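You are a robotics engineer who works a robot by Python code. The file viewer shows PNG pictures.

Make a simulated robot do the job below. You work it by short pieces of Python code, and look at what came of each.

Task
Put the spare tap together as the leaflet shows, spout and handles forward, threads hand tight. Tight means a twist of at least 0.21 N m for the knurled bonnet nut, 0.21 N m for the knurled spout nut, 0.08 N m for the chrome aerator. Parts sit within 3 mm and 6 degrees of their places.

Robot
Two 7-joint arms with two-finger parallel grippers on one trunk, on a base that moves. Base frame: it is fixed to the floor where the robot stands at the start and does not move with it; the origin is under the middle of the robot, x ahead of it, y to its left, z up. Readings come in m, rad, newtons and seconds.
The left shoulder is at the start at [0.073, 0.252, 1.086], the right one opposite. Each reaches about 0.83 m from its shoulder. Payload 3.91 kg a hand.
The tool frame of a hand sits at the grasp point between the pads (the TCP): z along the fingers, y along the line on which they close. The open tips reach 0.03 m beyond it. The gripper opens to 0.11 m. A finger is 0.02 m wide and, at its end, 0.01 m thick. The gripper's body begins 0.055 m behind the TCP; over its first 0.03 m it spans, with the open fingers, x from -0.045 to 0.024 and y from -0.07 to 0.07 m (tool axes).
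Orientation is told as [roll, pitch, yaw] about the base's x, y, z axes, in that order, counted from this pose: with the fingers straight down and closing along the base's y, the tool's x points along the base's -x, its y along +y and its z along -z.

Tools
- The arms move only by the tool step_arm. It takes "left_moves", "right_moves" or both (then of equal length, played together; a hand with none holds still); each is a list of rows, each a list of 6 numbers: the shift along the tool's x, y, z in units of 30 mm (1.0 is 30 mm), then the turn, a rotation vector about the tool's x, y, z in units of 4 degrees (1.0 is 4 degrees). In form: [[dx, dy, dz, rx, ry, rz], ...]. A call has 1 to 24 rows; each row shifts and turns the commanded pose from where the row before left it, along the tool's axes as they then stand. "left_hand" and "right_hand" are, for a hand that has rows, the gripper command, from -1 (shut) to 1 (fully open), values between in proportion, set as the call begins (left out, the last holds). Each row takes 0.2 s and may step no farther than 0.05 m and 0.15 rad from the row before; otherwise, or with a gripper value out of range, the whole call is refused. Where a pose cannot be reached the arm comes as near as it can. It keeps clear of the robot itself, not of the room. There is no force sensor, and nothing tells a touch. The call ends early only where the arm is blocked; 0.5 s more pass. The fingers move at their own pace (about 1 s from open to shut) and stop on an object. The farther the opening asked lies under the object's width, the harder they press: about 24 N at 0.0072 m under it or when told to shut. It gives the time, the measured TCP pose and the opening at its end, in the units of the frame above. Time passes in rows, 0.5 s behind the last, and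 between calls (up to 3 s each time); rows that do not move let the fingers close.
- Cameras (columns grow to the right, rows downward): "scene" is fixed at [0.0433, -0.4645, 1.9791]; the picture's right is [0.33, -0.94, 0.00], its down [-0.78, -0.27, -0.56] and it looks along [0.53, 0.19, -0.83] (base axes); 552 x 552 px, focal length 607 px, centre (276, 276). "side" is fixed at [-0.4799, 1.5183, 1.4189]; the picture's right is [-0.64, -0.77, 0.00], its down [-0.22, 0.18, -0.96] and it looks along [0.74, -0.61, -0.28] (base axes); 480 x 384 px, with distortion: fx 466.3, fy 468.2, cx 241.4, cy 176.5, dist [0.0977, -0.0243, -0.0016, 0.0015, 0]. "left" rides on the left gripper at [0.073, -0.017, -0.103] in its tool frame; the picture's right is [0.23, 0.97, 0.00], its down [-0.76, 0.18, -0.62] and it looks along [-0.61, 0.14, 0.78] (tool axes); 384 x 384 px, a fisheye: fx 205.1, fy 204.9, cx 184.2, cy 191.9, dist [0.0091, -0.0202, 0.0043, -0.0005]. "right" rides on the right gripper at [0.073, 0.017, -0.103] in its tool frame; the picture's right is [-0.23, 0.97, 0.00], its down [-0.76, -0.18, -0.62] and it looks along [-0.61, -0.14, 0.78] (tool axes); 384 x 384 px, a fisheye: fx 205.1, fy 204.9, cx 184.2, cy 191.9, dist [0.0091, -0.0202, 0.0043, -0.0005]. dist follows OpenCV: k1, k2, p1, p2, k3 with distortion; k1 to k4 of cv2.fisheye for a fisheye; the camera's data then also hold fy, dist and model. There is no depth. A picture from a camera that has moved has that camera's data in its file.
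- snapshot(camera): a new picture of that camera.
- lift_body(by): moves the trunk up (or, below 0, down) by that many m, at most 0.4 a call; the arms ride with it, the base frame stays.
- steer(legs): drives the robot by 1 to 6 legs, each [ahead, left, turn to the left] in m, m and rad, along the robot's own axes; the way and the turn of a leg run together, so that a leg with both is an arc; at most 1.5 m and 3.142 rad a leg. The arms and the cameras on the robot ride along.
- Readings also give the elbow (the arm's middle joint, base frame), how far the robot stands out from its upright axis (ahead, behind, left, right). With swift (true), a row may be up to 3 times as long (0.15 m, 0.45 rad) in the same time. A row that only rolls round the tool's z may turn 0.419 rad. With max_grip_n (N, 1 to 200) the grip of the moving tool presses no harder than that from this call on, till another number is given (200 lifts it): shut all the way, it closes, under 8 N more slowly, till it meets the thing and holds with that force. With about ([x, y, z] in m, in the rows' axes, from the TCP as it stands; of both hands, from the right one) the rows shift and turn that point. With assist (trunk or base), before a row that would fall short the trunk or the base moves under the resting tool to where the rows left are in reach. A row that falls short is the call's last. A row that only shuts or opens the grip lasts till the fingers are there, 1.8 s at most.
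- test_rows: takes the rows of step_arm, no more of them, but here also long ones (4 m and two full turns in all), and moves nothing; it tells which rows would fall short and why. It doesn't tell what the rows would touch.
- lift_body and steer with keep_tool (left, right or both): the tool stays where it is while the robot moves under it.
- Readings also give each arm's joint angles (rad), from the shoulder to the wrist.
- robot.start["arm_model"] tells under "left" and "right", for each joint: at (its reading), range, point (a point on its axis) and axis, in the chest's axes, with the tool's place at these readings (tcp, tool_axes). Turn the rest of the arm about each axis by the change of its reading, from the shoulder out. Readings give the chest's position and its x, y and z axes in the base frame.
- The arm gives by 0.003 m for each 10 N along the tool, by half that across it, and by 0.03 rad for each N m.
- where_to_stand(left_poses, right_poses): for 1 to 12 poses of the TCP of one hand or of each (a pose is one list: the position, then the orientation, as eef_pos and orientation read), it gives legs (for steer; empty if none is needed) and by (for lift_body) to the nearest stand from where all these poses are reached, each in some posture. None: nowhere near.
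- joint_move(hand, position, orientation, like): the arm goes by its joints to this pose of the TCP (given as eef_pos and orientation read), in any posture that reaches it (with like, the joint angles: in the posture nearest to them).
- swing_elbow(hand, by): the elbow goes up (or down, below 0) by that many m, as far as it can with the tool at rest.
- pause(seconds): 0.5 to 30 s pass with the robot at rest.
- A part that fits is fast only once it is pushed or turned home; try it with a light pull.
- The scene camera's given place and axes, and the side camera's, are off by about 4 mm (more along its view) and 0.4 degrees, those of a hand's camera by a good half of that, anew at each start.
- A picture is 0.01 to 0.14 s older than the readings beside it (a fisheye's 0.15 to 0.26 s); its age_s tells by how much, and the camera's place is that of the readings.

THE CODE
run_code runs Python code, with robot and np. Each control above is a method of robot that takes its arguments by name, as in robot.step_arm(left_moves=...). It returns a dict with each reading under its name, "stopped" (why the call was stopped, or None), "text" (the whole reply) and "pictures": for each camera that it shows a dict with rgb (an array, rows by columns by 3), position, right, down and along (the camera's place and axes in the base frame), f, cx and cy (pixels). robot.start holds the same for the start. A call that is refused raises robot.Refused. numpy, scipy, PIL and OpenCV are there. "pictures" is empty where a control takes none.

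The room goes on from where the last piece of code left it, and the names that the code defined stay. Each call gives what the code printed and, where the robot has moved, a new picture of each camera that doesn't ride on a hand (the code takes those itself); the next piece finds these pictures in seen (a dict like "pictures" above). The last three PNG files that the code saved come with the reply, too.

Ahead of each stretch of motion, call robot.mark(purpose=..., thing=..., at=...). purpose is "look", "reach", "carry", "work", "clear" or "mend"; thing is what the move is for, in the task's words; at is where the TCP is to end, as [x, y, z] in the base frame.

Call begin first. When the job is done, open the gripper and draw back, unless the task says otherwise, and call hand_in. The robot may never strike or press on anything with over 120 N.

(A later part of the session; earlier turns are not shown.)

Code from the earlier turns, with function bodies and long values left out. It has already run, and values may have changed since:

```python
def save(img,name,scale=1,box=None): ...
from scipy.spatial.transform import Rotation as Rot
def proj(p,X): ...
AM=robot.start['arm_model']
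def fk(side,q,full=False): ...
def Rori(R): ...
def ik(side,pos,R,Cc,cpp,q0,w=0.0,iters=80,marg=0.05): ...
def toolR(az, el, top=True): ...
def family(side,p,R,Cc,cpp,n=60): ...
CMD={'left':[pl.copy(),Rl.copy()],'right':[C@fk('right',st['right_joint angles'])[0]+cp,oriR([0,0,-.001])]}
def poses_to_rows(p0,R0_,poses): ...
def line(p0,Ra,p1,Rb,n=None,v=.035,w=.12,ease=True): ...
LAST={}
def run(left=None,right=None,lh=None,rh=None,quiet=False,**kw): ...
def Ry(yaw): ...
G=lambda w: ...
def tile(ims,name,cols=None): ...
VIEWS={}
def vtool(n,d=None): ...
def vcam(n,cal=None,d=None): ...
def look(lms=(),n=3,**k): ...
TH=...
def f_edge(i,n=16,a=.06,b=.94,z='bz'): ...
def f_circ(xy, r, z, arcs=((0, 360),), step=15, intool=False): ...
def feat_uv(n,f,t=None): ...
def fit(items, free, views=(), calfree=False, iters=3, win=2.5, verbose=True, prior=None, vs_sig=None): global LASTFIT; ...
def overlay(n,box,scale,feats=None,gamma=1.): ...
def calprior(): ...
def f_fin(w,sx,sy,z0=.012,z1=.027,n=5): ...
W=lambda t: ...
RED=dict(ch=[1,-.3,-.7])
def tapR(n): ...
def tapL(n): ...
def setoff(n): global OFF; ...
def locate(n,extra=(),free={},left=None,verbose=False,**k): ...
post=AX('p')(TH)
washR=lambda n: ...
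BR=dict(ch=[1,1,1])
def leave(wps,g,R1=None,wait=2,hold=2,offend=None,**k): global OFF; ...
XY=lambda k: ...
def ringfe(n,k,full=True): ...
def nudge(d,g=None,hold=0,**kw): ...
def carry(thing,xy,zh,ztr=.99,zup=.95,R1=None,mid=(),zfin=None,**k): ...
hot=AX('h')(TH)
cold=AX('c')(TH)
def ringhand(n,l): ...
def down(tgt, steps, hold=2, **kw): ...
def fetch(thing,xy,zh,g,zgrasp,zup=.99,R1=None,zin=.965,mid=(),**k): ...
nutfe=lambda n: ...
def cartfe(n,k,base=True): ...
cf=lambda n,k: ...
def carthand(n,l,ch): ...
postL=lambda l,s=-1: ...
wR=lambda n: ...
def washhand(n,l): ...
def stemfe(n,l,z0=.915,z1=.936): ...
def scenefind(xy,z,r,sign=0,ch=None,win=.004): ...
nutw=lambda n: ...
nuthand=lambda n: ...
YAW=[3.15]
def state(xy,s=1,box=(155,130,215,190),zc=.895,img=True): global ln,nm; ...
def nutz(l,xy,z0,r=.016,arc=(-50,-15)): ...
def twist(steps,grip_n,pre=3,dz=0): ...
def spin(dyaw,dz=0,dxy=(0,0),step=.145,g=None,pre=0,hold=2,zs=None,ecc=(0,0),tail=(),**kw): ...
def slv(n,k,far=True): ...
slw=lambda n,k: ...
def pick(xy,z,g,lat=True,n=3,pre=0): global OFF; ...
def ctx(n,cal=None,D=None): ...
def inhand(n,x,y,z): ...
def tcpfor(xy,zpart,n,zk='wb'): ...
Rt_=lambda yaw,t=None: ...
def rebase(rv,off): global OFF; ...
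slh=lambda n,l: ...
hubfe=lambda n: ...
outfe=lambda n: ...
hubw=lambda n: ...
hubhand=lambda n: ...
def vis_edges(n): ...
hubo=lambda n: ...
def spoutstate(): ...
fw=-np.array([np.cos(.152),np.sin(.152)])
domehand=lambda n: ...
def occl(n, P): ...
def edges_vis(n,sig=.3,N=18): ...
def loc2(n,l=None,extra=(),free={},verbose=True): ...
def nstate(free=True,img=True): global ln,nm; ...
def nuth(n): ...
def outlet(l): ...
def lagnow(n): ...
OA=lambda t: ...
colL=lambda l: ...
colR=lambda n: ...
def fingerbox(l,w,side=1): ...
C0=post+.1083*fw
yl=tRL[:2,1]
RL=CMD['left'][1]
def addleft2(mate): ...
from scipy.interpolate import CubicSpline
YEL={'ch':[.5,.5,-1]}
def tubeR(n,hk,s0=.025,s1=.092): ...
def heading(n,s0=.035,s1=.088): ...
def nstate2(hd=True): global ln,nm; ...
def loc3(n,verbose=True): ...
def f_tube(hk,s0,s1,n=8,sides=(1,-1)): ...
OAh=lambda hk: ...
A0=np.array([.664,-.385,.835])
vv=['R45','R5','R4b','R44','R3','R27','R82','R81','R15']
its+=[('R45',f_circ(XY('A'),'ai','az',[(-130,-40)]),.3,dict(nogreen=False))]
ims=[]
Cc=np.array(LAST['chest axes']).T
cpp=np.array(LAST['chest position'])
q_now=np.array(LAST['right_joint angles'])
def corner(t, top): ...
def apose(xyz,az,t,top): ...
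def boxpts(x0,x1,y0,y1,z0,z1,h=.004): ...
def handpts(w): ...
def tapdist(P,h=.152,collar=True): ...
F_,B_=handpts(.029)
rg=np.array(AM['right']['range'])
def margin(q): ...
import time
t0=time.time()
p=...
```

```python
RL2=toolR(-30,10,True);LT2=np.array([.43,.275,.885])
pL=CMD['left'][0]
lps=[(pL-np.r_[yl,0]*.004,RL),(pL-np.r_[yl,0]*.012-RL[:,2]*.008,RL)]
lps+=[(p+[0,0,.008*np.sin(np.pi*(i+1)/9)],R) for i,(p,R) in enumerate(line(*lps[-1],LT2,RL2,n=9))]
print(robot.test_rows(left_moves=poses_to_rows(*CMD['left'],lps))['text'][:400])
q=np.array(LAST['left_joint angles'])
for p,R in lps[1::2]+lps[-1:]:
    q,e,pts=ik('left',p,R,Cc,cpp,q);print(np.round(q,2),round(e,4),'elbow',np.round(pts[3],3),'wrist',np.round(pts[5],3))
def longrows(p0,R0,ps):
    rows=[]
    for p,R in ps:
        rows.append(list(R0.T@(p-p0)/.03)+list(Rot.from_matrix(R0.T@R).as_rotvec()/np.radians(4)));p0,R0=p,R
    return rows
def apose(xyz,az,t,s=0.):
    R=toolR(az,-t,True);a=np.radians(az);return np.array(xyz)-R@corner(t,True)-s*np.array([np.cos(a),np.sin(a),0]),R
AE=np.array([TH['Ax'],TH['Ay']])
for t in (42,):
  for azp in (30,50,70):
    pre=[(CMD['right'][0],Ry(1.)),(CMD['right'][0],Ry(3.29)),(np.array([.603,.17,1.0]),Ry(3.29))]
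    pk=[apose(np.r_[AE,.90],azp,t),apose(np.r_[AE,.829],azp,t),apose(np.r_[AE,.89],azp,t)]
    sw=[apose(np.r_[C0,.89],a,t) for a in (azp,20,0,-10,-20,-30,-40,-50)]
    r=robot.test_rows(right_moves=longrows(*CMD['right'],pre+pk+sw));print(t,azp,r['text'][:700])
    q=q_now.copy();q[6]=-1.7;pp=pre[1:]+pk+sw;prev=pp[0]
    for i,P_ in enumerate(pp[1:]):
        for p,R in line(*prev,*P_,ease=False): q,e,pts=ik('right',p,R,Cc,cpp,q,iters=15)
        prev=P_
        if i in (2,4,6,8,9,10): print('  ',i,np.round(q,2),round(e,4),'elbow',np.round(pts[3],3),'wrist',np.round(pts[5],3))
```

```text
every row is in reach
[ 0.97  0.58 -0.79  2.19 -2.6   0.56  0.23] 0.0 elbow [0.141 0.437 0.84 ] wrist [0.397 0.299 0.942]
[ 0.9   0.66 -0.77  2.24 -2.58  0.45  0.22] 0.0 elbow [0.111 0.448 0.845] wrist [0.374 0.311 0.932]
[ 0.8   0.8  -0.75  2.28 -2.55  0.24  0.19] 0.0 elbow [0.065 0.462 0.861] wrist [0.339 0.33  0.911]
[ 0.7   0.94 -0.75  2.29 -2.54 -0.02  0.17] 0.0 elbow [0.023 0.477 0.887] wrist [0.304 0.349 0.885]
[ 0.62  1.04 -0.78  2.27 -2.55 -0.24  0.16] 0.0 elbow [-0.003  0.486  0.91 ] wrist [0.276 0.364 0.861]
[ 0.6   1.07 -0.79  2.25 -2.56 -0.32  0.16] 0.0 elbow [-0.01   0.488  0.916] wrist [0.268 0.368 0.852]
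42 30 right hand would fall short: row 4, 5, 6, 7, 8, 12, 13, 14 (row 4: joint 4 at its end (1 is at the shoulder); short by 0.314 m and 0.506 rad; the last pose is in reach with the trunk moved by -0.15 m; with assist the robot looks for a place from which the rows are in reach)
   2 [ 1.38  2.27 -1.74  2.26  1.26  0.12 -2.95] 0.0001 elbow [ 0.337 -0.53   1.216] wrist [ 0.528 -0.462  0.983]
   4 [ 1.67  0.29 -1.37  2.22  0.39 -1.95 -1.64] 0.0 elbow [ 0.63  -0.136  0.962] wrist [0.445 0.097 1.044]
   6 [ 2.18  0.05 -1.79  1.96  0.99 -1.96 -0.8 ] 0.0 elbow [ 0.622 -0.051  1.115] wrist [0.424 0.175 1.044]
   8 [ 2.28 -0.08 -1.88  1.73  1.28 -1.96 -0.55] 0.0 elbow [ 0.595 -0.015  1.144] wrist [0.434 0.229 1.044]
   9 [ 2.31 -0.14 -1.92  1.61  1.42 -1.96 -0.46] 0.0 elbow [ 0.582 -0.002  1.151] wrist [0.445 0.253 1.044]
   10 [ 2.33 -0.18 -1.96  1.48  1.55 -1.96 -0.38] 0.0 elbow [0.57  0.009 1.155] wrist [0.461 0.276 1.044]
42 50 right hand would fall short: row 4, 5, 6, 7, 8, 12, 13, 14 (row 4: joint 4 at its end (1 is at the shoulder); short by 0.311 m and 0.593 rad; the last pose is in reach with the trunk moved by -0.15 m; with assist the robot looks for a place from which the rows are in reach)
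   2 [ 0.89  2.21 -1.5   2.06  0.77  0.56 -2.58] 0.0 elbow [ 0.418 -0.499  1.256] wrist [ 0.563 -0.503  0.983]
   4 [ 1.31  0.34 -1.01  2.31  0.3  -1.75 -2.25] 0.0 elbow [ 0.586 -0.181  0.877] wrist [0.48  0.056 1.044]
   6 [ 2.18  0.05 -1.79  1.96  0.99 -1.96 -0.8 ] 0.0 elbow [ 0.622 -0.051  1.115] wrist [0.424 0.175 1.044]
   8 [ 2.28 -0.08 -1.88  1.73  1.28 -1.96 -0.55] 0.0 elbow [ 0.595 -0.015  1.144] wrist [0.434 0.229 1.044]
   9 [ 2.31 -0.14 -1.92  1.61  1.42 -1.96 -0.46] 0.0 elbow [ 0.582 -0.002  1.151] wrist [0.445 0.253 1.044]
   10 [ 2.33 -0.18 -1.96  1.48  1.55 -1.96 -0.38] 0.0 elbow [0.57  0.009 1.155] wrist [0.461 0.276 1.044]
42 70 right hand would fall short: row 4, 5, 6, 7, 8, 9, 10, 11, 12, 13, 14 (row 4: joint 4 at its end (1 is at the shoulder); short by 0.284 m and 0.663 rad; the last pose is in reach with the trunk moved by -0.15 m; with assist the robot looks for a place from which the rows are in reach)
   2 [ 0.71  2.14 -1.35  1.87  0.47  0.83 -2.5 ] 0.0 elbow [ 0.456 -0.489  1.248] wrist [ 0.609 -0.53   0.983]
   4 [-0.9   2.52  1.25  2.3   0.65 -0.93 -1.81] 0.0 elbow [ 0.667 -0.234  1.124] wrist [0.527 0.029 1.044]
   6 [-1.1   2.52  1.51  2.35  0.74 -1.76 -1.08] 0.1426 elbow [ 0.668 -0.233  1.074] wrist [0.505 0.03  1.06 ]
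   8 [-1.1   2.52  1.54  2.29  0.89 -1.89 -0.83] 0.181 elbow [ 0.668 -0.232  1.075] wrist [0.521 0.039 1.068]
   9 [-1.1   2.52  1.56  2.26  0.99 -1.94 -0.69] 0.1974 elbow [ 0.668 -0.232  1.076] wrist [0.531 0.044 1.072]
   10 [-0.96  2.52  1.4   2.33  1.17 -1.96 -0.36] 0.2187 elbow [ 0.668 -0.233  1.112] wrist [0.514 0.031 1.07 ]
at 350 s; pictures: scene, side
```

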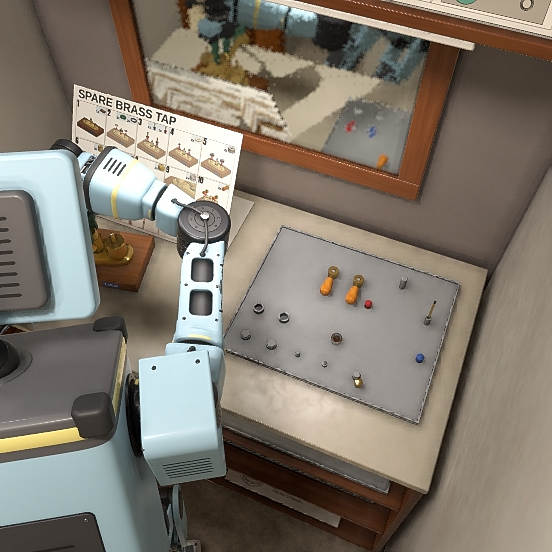

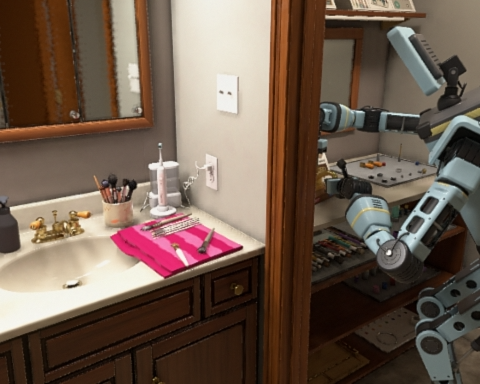

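```python
def apose(xyz,az,t,s=0.):
    R=toolR(az,-t,False);a=np.radians(az);return np.array(xyz)-R@corner(t,False)-s*np.array([np.cos(a),np.sin(a),0]),R
print(np.round(Rori(toolR(8.7,-90,False)),3))
from scipy.interpolate import PchipInterpolator
def flight(keys,v=.046,w=.14,nmin=4):
    # keys: rows of x,y,z,az,tilt (deg) of the TCP in command coordinates; smooth spline, eased
    K=np.array(keys,float);d=np.maximum(np.linalg.norm(np.diff(K[:,:3],axis=0),axis=1)/v,np.radians(np.linalg.norm(np.diff(K[:,3:],axis=0),axis=1))/w);u=np.r_[0,np.cumsum(d)]
    f=PchipInterpolator(u,K)
    for n in range(nmin,80):
        a=min(3,n/2);vel=np.minimum(1,np.minimum((np.arange(n)+.8)/a,(n-np.arange(n)-.3)/a));s=np.r_[0,np.cumsum(vel)/vel.sum()]
        Q=f(s*u[-1]);ps=[(k[:3],toolR(k[3],-k[4],False)) for k in Q]
        dp=max(np.linalg.norm(b[0]-a_[0]) for a_,b in zip(ps,ps[1:]));dr=max(Rot.from_matrix(a_[1].T@b[1]).magnitude() for a_,b in zip(ps,ps[1:]))
        if dp<=.049 and dr<=.147: break
    return ps[1:]
def simik(ps,q,show=3):
    for i,(p,R) in enumerate(ps):
        q,e,pts=ik('right',p,R,Cc,cpp,q,iters=20)
        if i%show==0 or i==len(ps)-1: print('  ',i,np.round(p,3),np.round(q,2),round(e,4),'elbow',np.round(pts[3],3),'wrist',np.round(pts[5],3))
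    return q
t=45;azp=65
ph=apose(np.r_[AE,.86],azp,t,.02)[0];pg=apose(np.r_[AE,.8285],azp,t,.0025)[0];print(ph,pg)
k1=[[.603,.185,.958,8.7,90],[.612,.175,.995,10,90],[.68,.03,1.0,22,80],[.715,-.17,.985,40,66],[.68,-.34,.95,58,52],[*ph,azp,t]]
f1=flight(k1);print(len(f1))
po=apose(np.r_[C0,.885],40,t,.0025)[0];print(po)
k2=[[*pg,azp,t],[pg[0],pg[1],pg[2]+.04,azp,t],[.72,-.22,.93,66,t],[.68,-.02,.925,64,t],[.585,.09,.915,50,t],[*po,40,t]]
f2=flight(k2);print(len(f2))
st=[(CMD['right'][0],Ry(.152)),(np.array(k1[0][:3]),Ry(.152))]
def tst(ps):
    r=robot.test_rows(right_moves=longrows(*CMD['right'],ps));print(len(ps),r['text'][:600])
tst(st+f1[1::3]+[f1[-1]]+[(pg,f1[-1][1])]+f2[1::3]+[f2[-1]])
q=q_now.copy();q[6]=1.4;q=simik(st+f1+[(pg,f1[-1][1])]+f2,q)
```

```text
[0.    0.    0.152]
[ 0.6485 -0.4141  0.8876] [ 0.6559 -0.3983  0.8561]
19
[0.5679 0.165  0.9126]
21
18 every row is in reach
   0 [0.688 0.192 0.951] [ 2.09  0.25 -1.41  1.31  1.52 -1.72  1.39] 0.0 elbow [ 0.651 -0.111  1.096] wrist [0.688 0.192 1.141]
   3 [0.611 0.176 0.994] [ 2.14  0.29 -1.35  1.59  1.62 -1.8   1.64] 0.0 elbow [ 0.653 -0.121  1.113] wrist [0.611 0.176 1.184]
   6 [0.665 0.074 1.   ] [ 2.14  0.62 -1.33  1.86  1.56 -1.8   1.4 ] 0.0 elbow [ 0.668 -0.231  1.111] wrist [0.644 0.067 1.188]
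   9 [ 0.7   -0.049  0.997] [ 2.09  1.05 -1.27  2.13  1.49 -1.69  1.05] 0.0 elbow [ 0.632 -0.371  1.1  ] wrist [ 0.655 -0.073  1.18 ]
   12 [ 0.715 -0.172  0.985] [ 1.99  1.55 -1.24  2.26  1.51 -1.38  0.52] 0.0001 elbow [ 0.523 -0.495  1.1  ] wrist [ 0.656 -0.222  1.158]
   15 [ 0.693 -0.295  0.964] [ 1.98  2.05 -1.4   2.23  1.82 -1.01 -0.29] 0.0 elbow [ 0.372 -0.55   1.114] wrist [ 0.63  -0.38   1.121]
   18 [ 0.66  -0.392  0.912] [ 2.13  2.27 -1.71  2.01  2.14 -1.03 -1.07] 0.0 elbow [ 0.297 -0.551  1.083] wrist [ 0.601 -0.507  1.052]
   21 [ 0.656 -0.398  0.856] [ 2.21  2.26 -1.92  1.93  2.17 -0.97 -1.25] 0.0 elbow [ 0.3   -0.55   1.061] wrist [ 0.599 -0.52   0.99 ]
   24 [ 0.659 -0.393  0.904] [ 2.17  2.27 -1.76  1.98  2.18 -1.05 -1.15] 0.0 elbow [ 0.297 -0.55   1.074] wrist [ 0.602 -0.515  1.038]
   27 [ 0.705 -0.29   0.927] [ 2.11  2.04 -1.68  2.1   2.05 -0.86 -0.81] 0.0 elbow [ 0.375 -0.551  1.089] wrist [ 0.649 -0.413  1.061]
   30 [ 0.717 -0.175  0.93 ] [ 2.03  1.77 -1.61  2.22  1.73 -0.71 -0.31] 0.0 elbow [ 0.46  -0.529  1.095] wrist [ 0.663 -0.298  1.064]
   33 [ 0.695 -0.067  0.927] [ 2.01  1.49 -1.59  2.34  1.26 -0.73  0.33] 0.0 elbow [ 0.542 -0.481  1.087] wrist [ 0.638 -0.189  1.061]
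   36 [0.647 0.022 0.922] [ 1.98  1.16 -1.59  2.44  0.84 -0.97  0.92] 0.0 elbow [ 0.614 -0.401  1.073] wrist [ 0.581 -0.095  1.056]
   39 [0.58  0.105 0.914] [ 1.9   0.67 -1.55  2.44  0.61 -1.5   1.43] 0.0 elbow [ 0.662 -0.251  1.038] wrist [0.49  0.005 1.049]
   42 [0.568 0.165 0.913] [ 1.89  0.41 -1.55  2.26  0.6  -1.68  1.57] 0.0 elbow [ 0.657 -0.162  1.029] wrist [0.465 0.079 1.047]
at 350 s; pictures: scene, side
```

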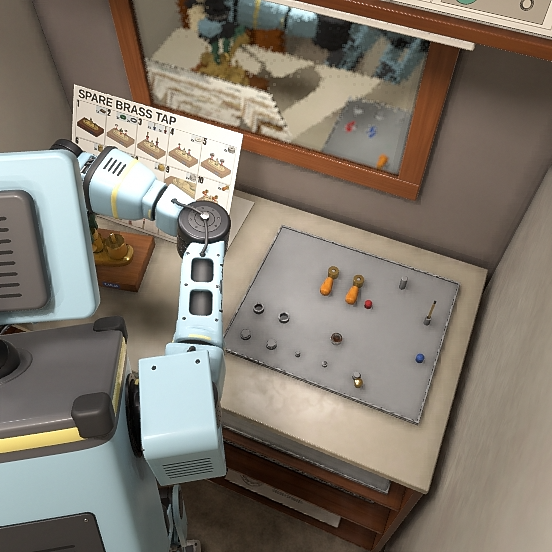

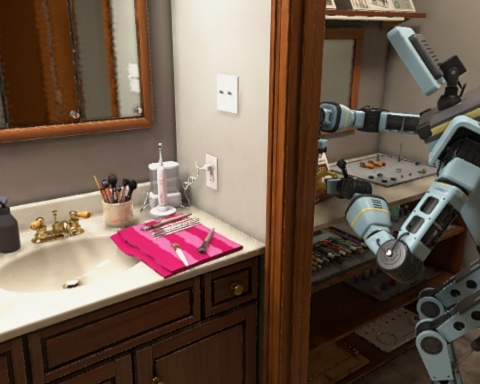

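```python
vl=np.array([fw[1],-fw[0]]);print(vl)
OFF=np.array([-.0007,-.0009,-.0002])
pt=post+.085*fw+vl*(.0076+.0005)
robot.mark(purpose='mend',thing='spout',at=[float(pt[0]),float(pt[1]),.958])
LT2=np.array([.415,.283,.88])
lps=[(pL-np.r_[yl,0]*.004,RL),(pL-np.r_[yl,0]*.012-RL[:,2]*.008,RL)]
lps+=[(p+[0,0,.008*np.sin(np.pi*(i+1)/10)],R) for i,(p,R) in enumerate(line(*lps[-1],LT2,RL2,n=10))]
p0,Ra=CMD['right']
rps=[(p0,Ra)]*2+[(p0,Ry(y)) for y in np.linspace(-1.3,.152,5)[1:]]
pa=np.r_[post+.085*fw+vl*.002,.958]-OFF;pb=np.r_[pt,.958]-OFF
rps+=line(p0,Ry(.152),pa,Ry(.152),n=5)+[(pa+(pb-pa)*k,Ry(.152)) for k in (.5,.8,1,1,1,1)]
print(robot.test_rows(left_moves=poses_to_rows(*CMD['left'],lps+lps[-1:]*(len(rps)-len(lps))),right_moves=poses_to_rows(*CMD['right'],rps))['text'][:200])
r=run(left=lps,right=rps,rh=G(.0335));YAW[0]=.152
nm=look();ln=addleft2(nm);EXTRA=[]
save(VIEWS[nm]['p']['rgb'],'a.png',3);save(VIEWS[ln]['p']['rgb'],'b.png',3)
```

```text
[-0.1514  0.9885]
every row is in reach
left t 353.1 pos [0.4157, 0.2804, 0.881] err mm [ 0.7 -2.6  1. ] rot mrad [7. 0. 6.] w 0.0032 q [ 0.6   1.13 -0.83  2.25 -2.48 -0.39  0.07] elb [-0.0172, 0.4938, 0.9388]
right t 353.1 pos [0.6025, 0.186, 0.9586] err mm [-0.1 -1.7  0.4] rot mrad [-0. -4.  1.] w 0.0336 q [ 2.09  0.26 -1.4   1.6   1.56 -1.74  1.68] elb [0.6494, -0.1099, 1.0981]
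at 353 s; pictures: scene, side, a.png, b.png
```

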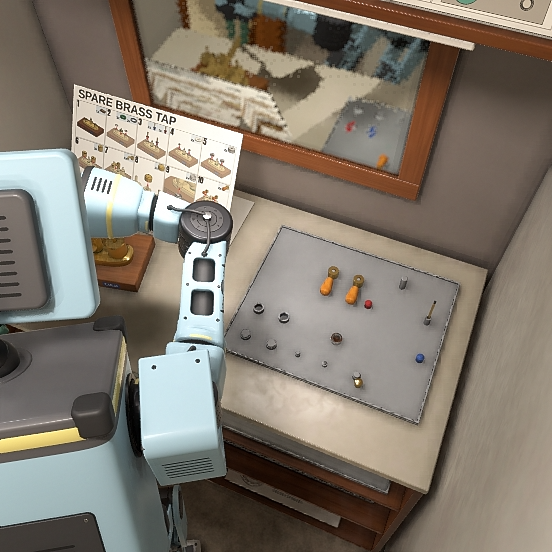

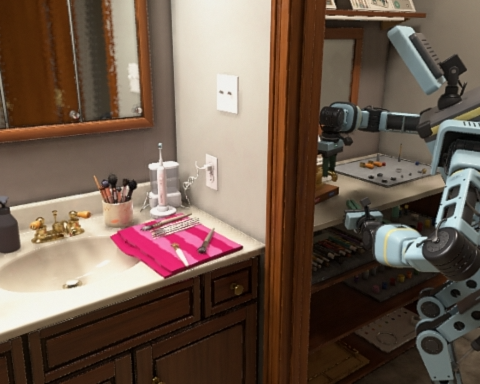

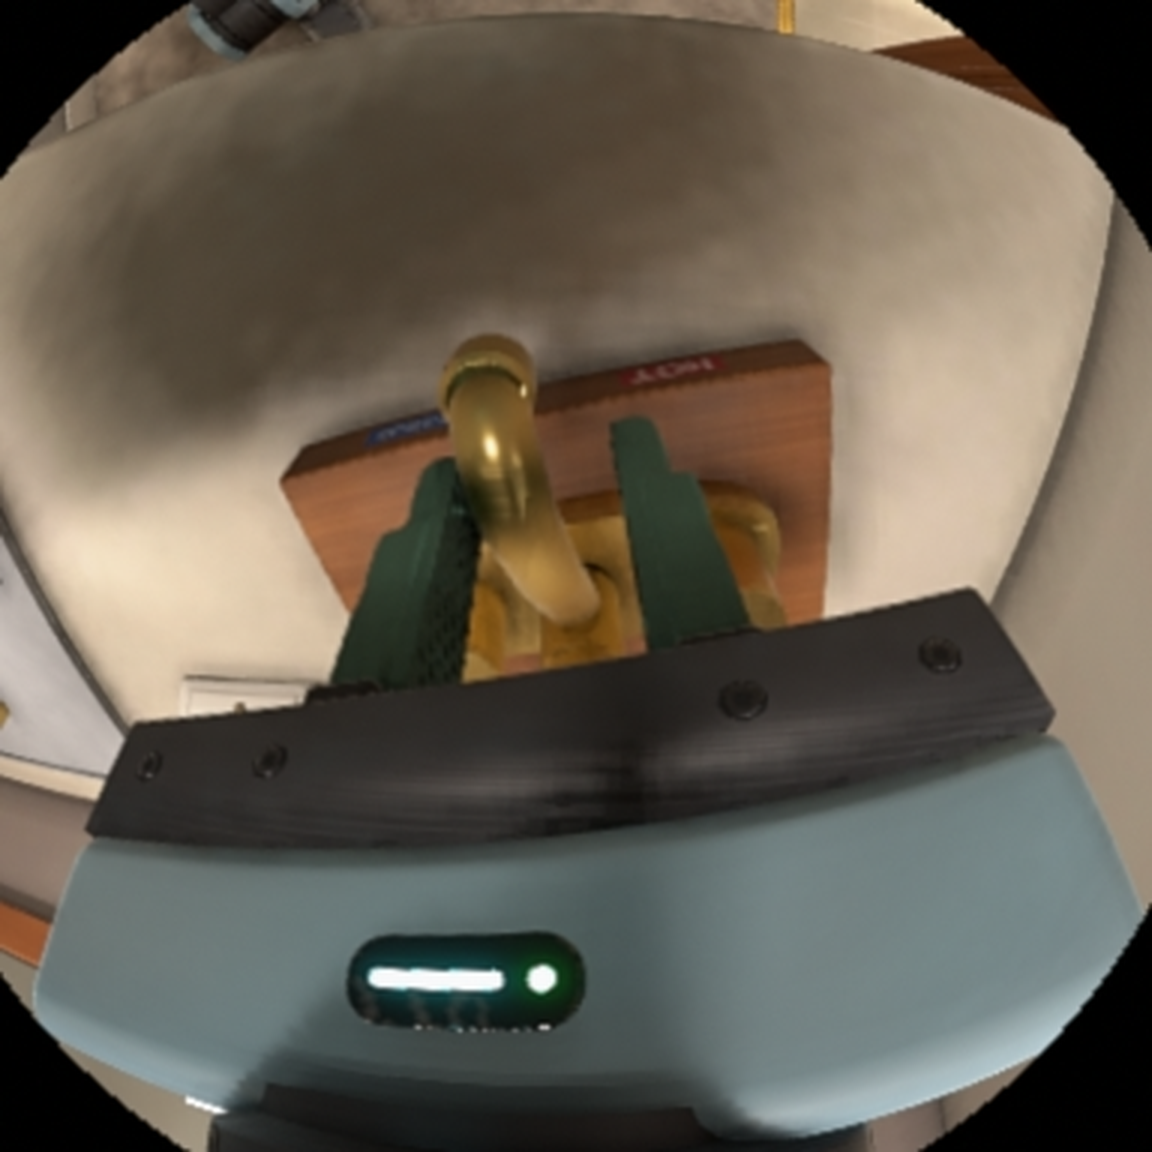

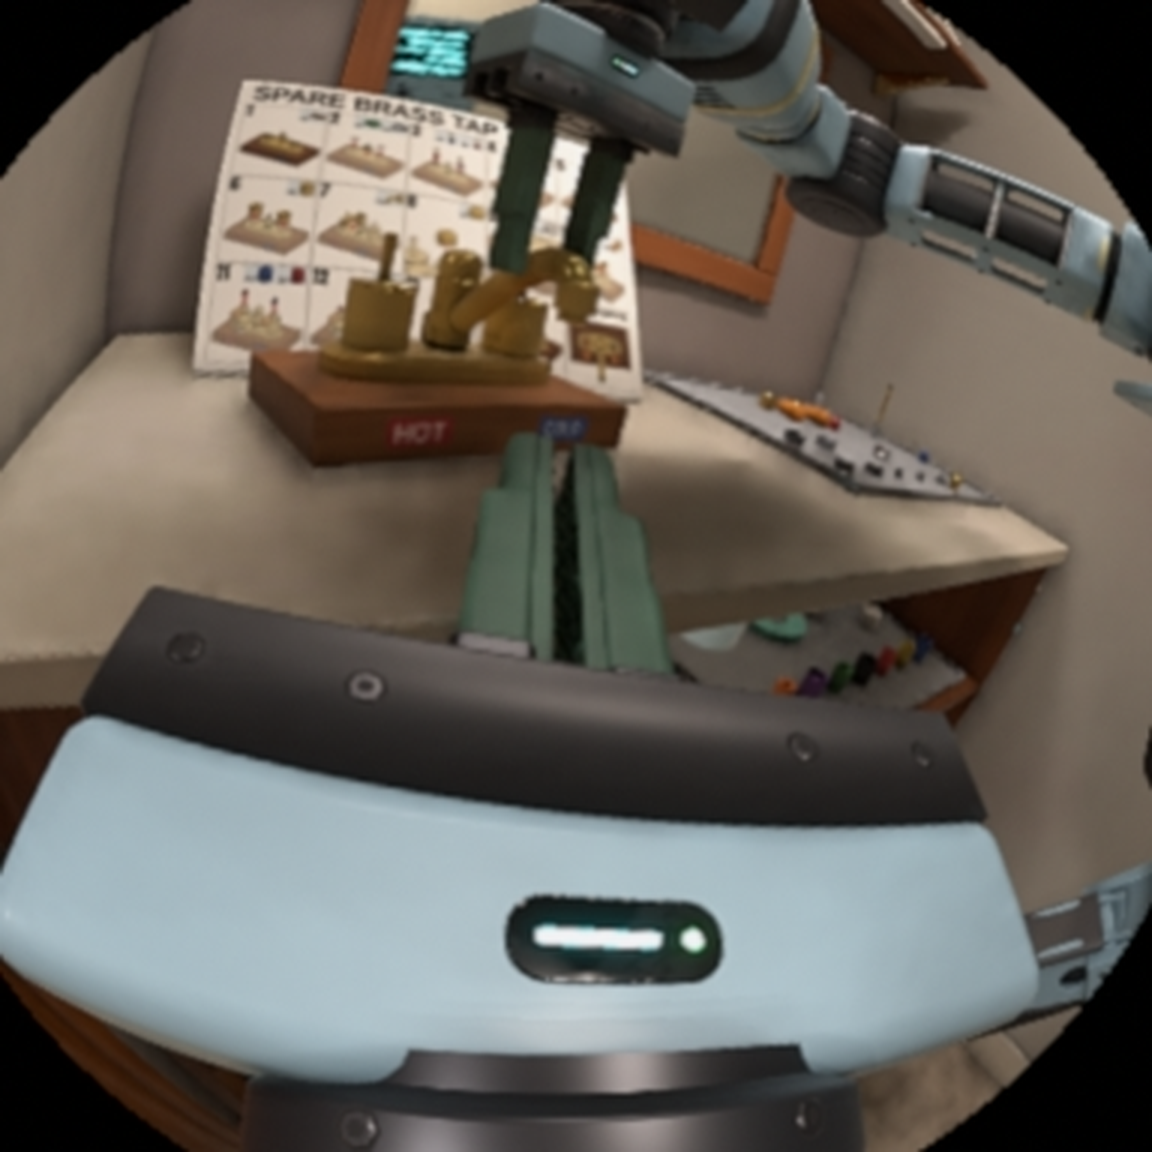

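```python
def edgesF(n): return [(n,f_edge(1,a=.04,b=.6,n=10),.3,RED),(n,f_edge(3,a=.6,b=.96,n=8),.3,RED),(n,f_edge(0,a=.03,b=.12,n=3),.5,BR),(n,f_edge(0,a=.8,b=.97,n=5),.5,BR),(n,f_edge(0,a=.47,b=.55,n=3),.5,BR)]
VIEWS[nm]['loose']=[.001]*3+[.002,.002,.004]
TH.update(hh=.16,ahh=.0197)
colT=lambda n:[(n,f_circ(OAh('hh'),'orr','oz0',[(-70,70)]),.25,YEL),(n,f_tube('hh',.025,.06,6,sides=(1,-1)),.3,{}),(n,f_tube('hh',.07,.095,4,sides=(1,-1)),.3,YEL)]
fit(edgesF(nm),{},[nm],win=3)
fit(edgesF(nm)+colT(nm),dict(hh=.03,oz0=.002),[nm],win=3)
print(vtool(nm)[0],np.round(Rori(vtool(nm)[1]),4))
overlay(nm,(80,100,290,230),7).save('a.png')
```

```text
R99:10/0.05 R99:8/0.14 R99:3/0.22 R99:5/0.13 R99:3/0.66
{}
R99 [-1.8 -0.7  0.3 -0.1  0.3 -1.9]
 R99:10/0.06 R99:8/0.14 R99:3/0.26 R99:5/0.14 R99:3/0.65 R99:10/0.11 R99:12/0.53 R99:3/0.27
{'hh': '172.1±3.1', 'oz0': '912.0±0.8'}
R99 [-1.8 -0.8  0.2  0.6  0.3 -2.1]
[0.6012 0.1851 0.9583] [ 0.     -0.0028  0.1497]
at 353 s; pictures: a.png
```

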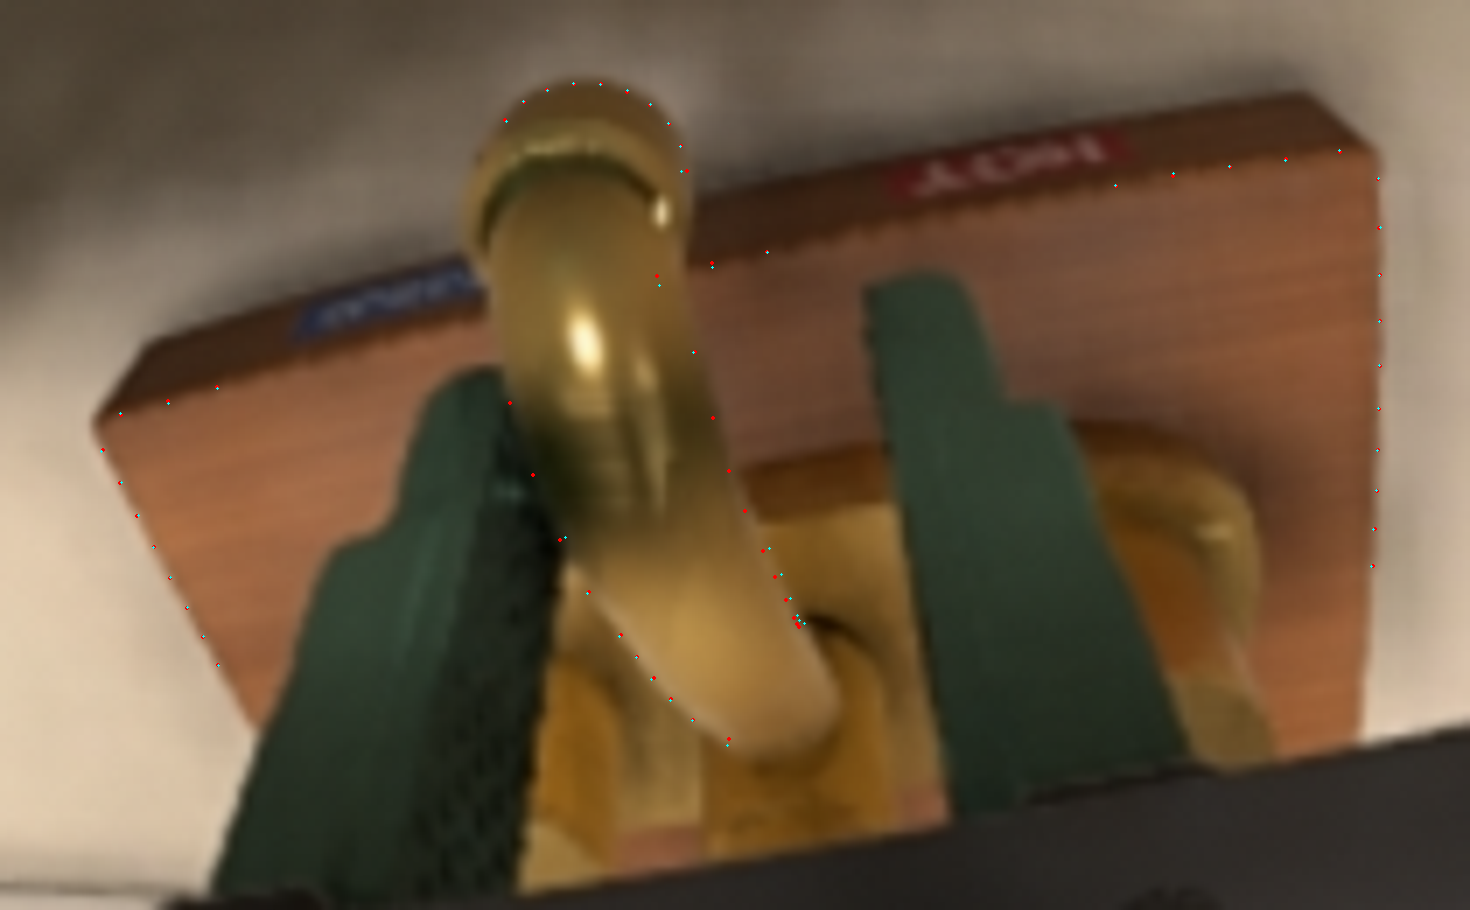

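```python
nudge(np.r_[vl,0]*.0015,hold=3)
nm=look();ln=addleft2(nm)
VIEWS[nm]['loose']=[.001]*3+[.002,.002,.004]
colT=lambda n:[(n,f_circ(OAh('hh'),'orr','oz0',[(-70,70)]),.25,YEL),(n,f_circ(OAh('hh'),'orr','oz1',[(-100,-70),(70,100)]),.25,{}),(n,f_tube('hh',.025,.06,6,sides=(1,-1)),.4,{})]
TH['oz1']=.9305
for n in ('R99',nm):
    fit(edgesF(n),{},[n],win=3,verbose=False)
    fit(edgesF(n)+colT(n),dict(hh=.03,oz0=.001),[n],win=3)
    print(vtool(n)[0],np.round(Rori(vtool(n)[1]),4))
overlay(nm,(80,100,290,230),7).save('a.png')
A=VIEWS['L99']['p']['rgb'].astype(float).mean(2);B=VIEWS[ln]['p']['rgb'].astype(float).mean(2)
save(np.clip(128+4*(B-A),0,255).astype(np.uint8),'b.png',8,(70,30,230,160))
```

```text
right t 354.0 pos [0.6033, 0.1877, 0.9589] err mm [ 0.9 -1.5  0.7] rot mrad [-1. -2. -1.] w 0.0337 q [ 2.09  0.26 -1.4   1.6   1.56 -1.74  1.68] elb [0.6486, -0.112, 1.0971]
 R99:10/0.07 R99:8/0.14 R99:3/0.22 R99:5/0.11 R99:3/0.68 R99:10/0.13 R99:4/0.24 R99:12/0.51
{'hh': '171.0±3.0', 'oz0': '912.3±0.7'}
R99 [-1.7 -0.8  0.2  0.9  0.5 -1.9]
[0.6012 0.185  0.9583] [ 0.0003 -0.0027  0.15  ]
 R100:10/0.08 R100:8/0.12 R100:3/0.18 R100:5/0.16 R100:3/0.60 R100:10/0.21 R100:5/0.45 R100:12/0.45
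{'hh': '156.6±3.0', 'oz0': '912.6±0.7'}
R100 [-2.3 -1.4 -0.1  0.3  0.5 -0.3]
[0.6011 0.1863 0.9582] [-0.0008 -0.001   0.1492]
at 354 s; pictures: scene, side, a.png, b.png
```

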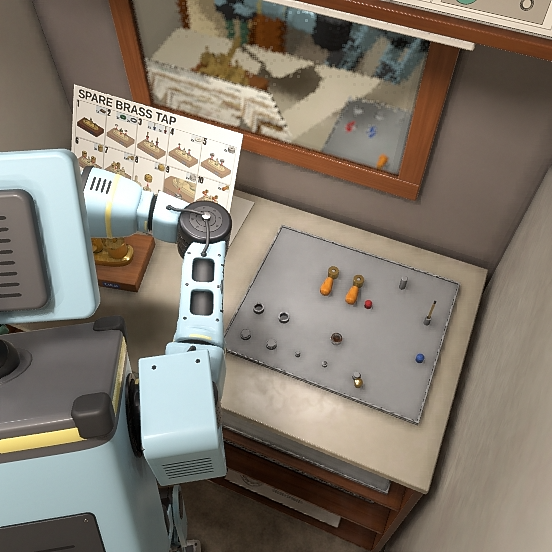

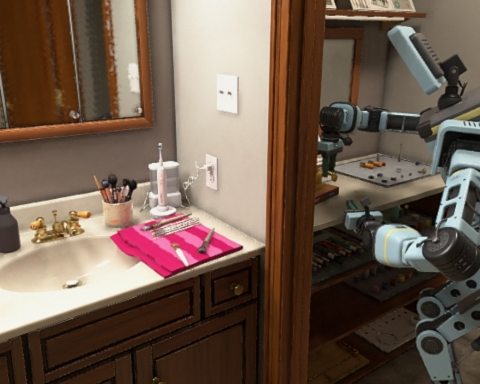

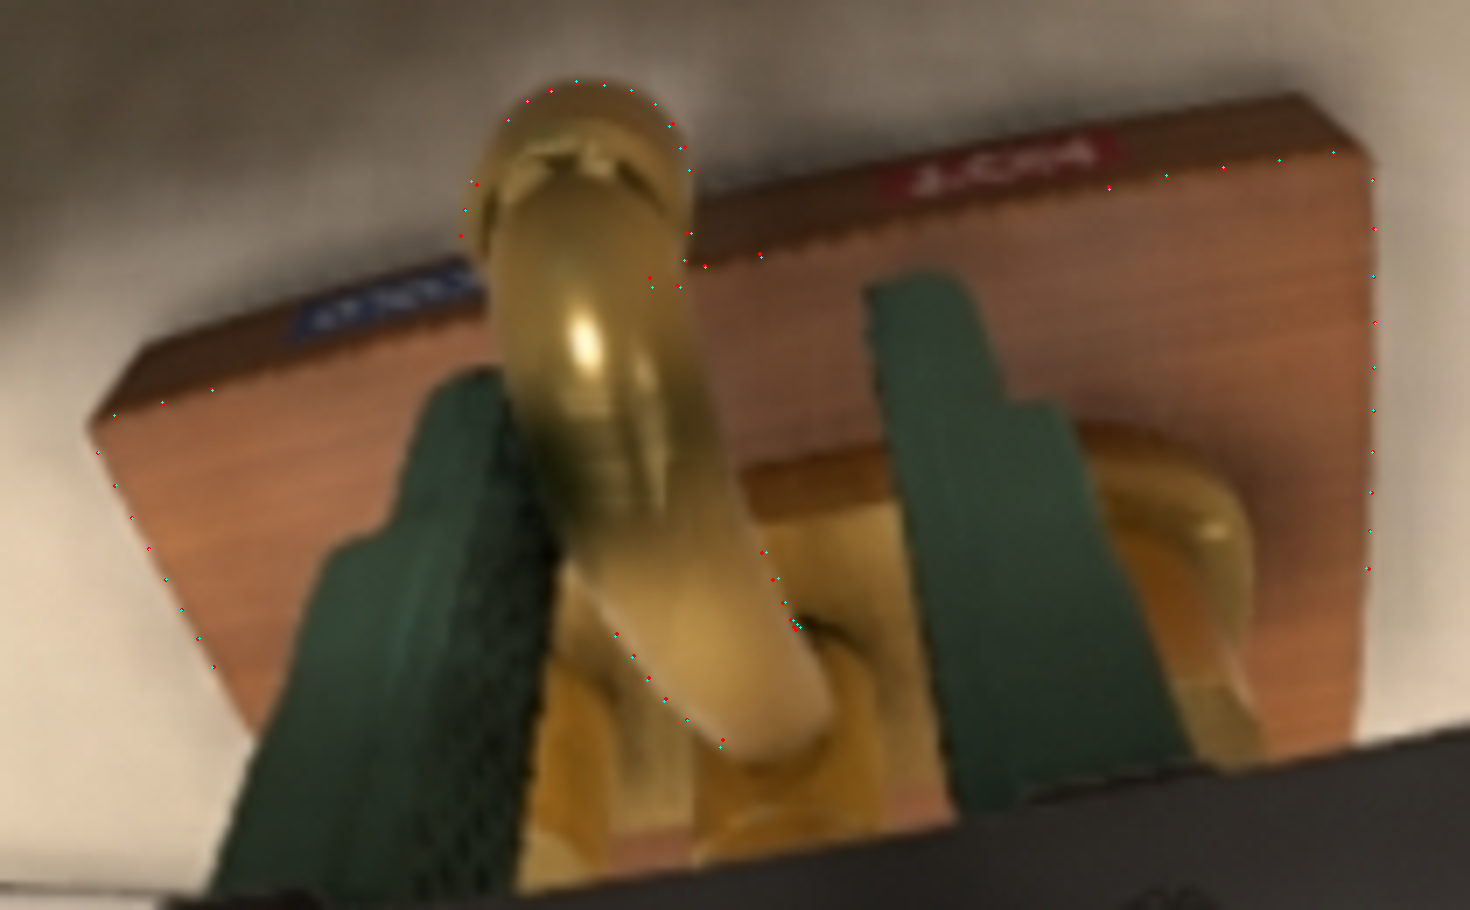

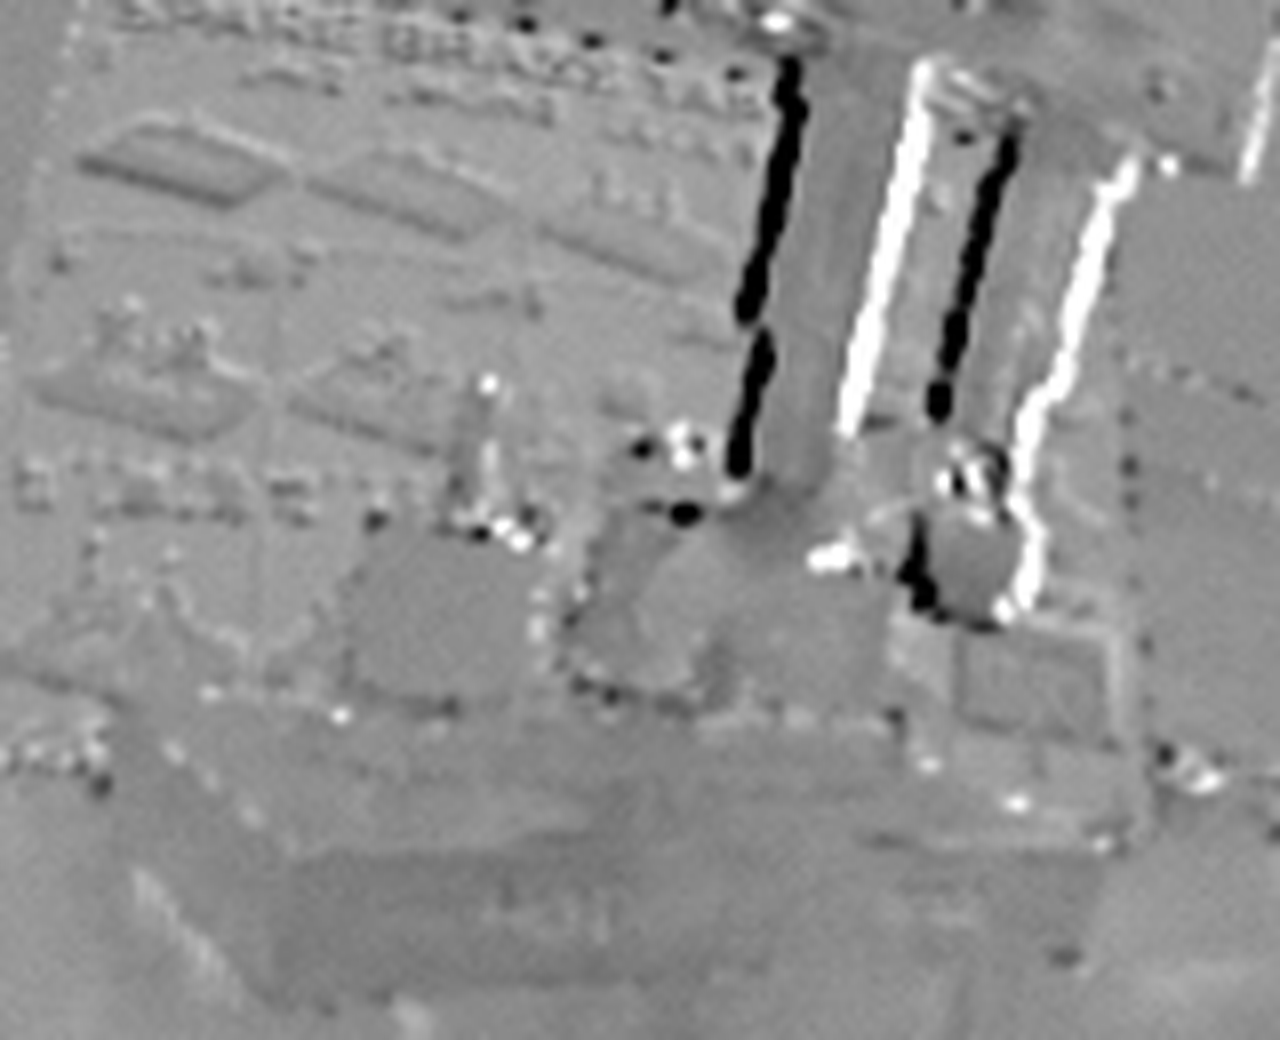

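```python
TA=45;azp=65;SA=.0025
OFFA=np.array([-.0015,-.0012,.001])
ph=apose(np.r_[AE,.853],azp,TA,.018)[0];pg=apose(np.r_[AE,.8285],azp,TA,SA)[0]
c=CMD['right'][0]
k1=[[*c,np.degrees(.152),90],[c[0]+.004,c[1]-.006,.99,10,90],[.68,.04,1.0,22,80],[.72,-.17,.985,40,66],[.68,-.34,.945,58,52],[*(ph-OFFA),azp,TA]]
f1=flight(k1);print(len(f1))
for p,R in f1[:5]:
    F_,B_=handpts(.0335);print(np.round(p,3),{k:round(v*1000) for k,v in tapdist(F_@R.T+p+[-.0012,-.0026,0]).items()})
robot.mark(purpose='reach',thing='aerator',at=[float(v) for v in pg])
ps=f1+f1[-1:]*min(3,24-len(f1))
t_=robot.test_rows(right_moves=poses_to_rows(*CMD['right'],ps))['text'];print(t_[:200])
if 'every row is in reach' in t_:
    r=run(right=ps);nm=look();save(VIEWS[nm]['p']['rgb'],'a.png',3)
```

```text
20
[0.603 0.188 0.971] {'hot': 65, 'cold': 68, 'hub': 61, 'tube': 2, 'block': 89, 'table': 118}
[0.607 0.183 0.99 ] {'hot': 75, 'cold': 75, 'hub': 64, 'tube': 19, 'block': 108, 'table': 137}
[0.619 0.163 0.995] {'hot': 78, 'cold': 63, 'hub': 57, 'tube': 19, 'block': 113, 'table': 141}
[0.639 0.128 0.998] {'hot': 94, 'cold': 54, 'hub': 54, 'tube': 37, 'block': 115, 'table': 144}
[0.662 0.086 0.999] {'hot': 125, 'cold': 49, 'hub': 75, 'tube': 78, 'block': 116, 'table': 145}
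every row is in reach
right t 358.7 pos [0.6508, -0.4127, 0.8812] err mm [-0.1 -1.6  1.6] rot mrad [-1.  4. -5.] w 0.0333 q [ 2.27  2.31 -1.82  1.94  2.14 -1.11 -1.19] elb [0.2846, -0.5465, 1.0454]
at 359 s; pictures: scene, side, a.png
```

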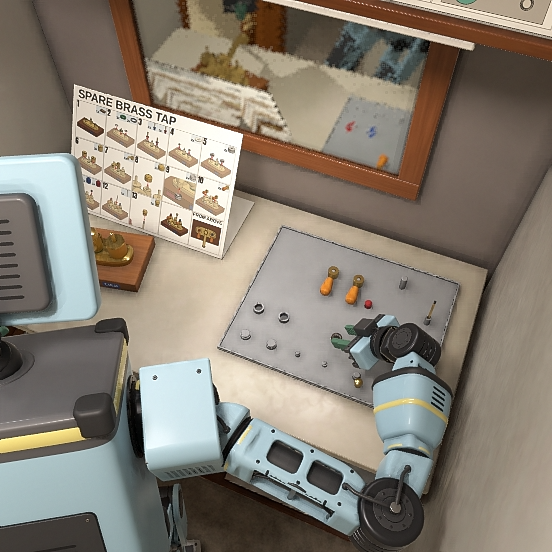

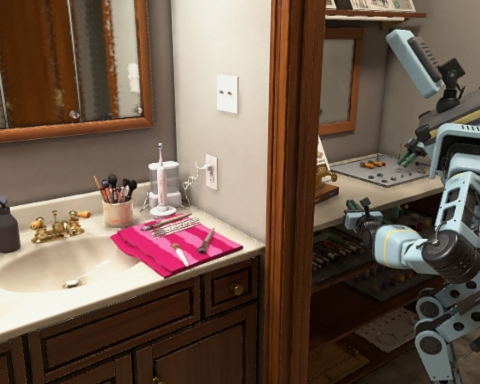

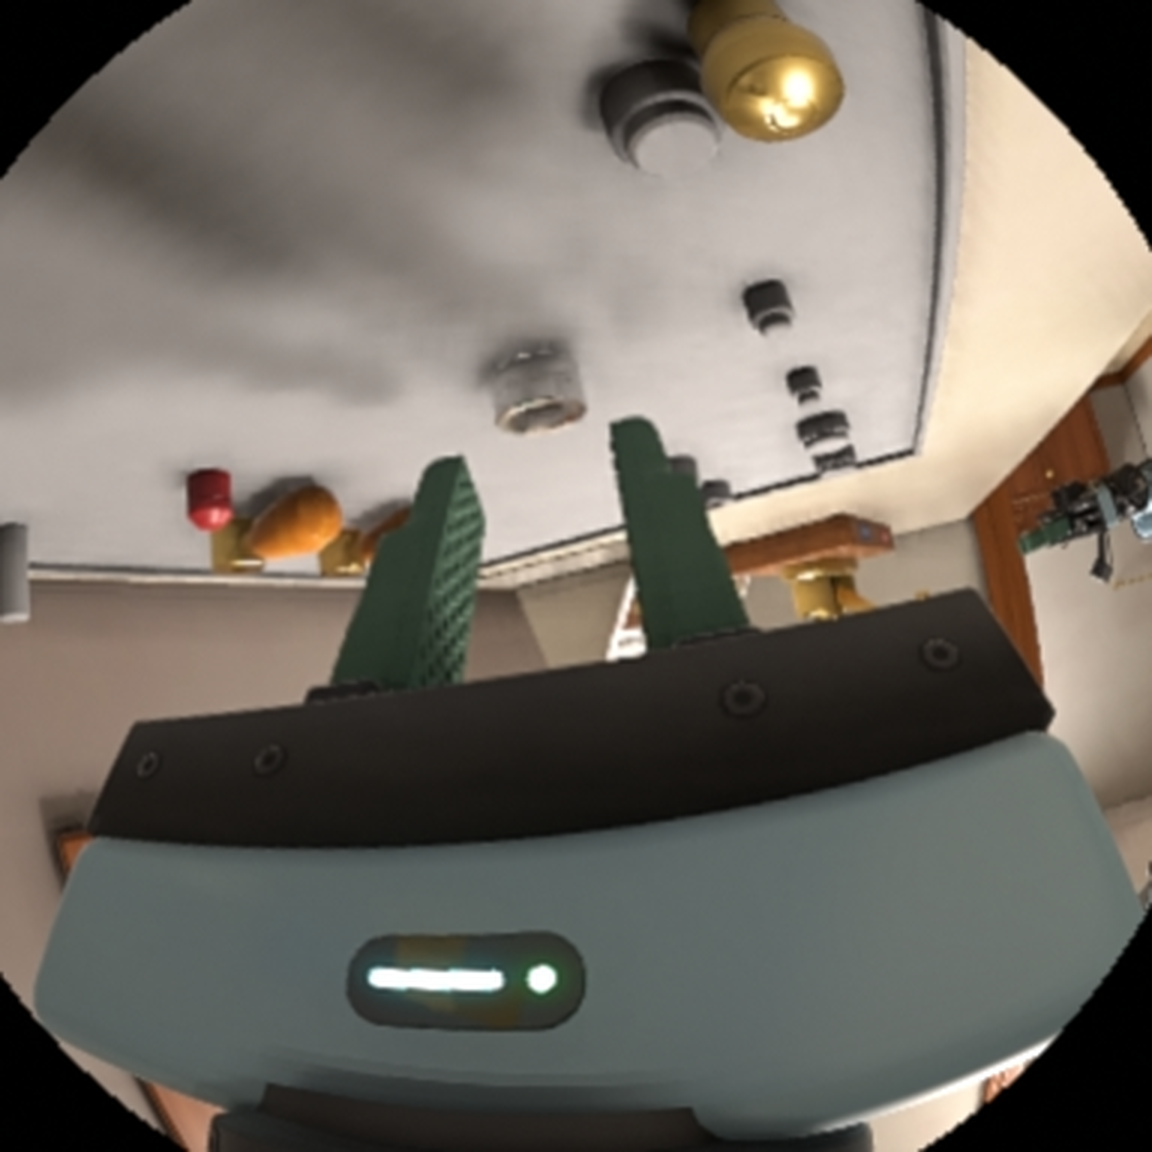

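```python
nH=nm
TH.update(Px=.598,Py=-.445,Pr=.0066,Pz=.8395)
cand=[]
for v in VIEWS:
    if v[0]=='R' and 'tp' in VIEWS[v]:
        c=vcam(v);X=np.array([.598,-.445,.8395]);u=proj(c,X[None])[0];d=X-c['position']
        if np.hypot(*(u-[184,192]))<205 and 8<u[1]<215 and 8<u[0]<376 and np.linalg.norm(d)<.22: cand.append(v);print(v,np.round(u),np.round(d,3))
pegf=lambda n:[(n,f_circ(XY('P'),'Pr','Pz',step=20),.25,dict(nogreen=False))]
ims=[]
for v in ('R81','R82','R44','R45',nH):
    u=proj(vcam(v),X[None])[0];x,y=np.round(u).astype(int);ims.append(overlay(v,(x-30,y-30,x+30,y+30),7,[pegf(v)[0][1]]))
u=proj(vcam(nH),np.r_[AE,.834][None])[0];x,y=np.round(u).astype(int)
ims.append(overlay(nH,(x-30,y-30,x+30,y+30),7,[f_circ(XY('A'),'ar','az'),f_circ(XY('A'),'ar','ab',[(-90,90)])]))
tile(ims,'a.png',3)
```

```text
R31 [294. 162.] [ 0.096  0.074 -0.138]
R32 [304. 177.] [ 0.098  0.075 -0.118]
R81 [307.  85.] [ 0.033  0.091 -0.15 ]
R82 [326.  94.] [ 0.034  0.09  -0.122]
R101 [221.  56.] [ 0.015  0.069 -0.064]
at 359 s; pictures: a.png
```

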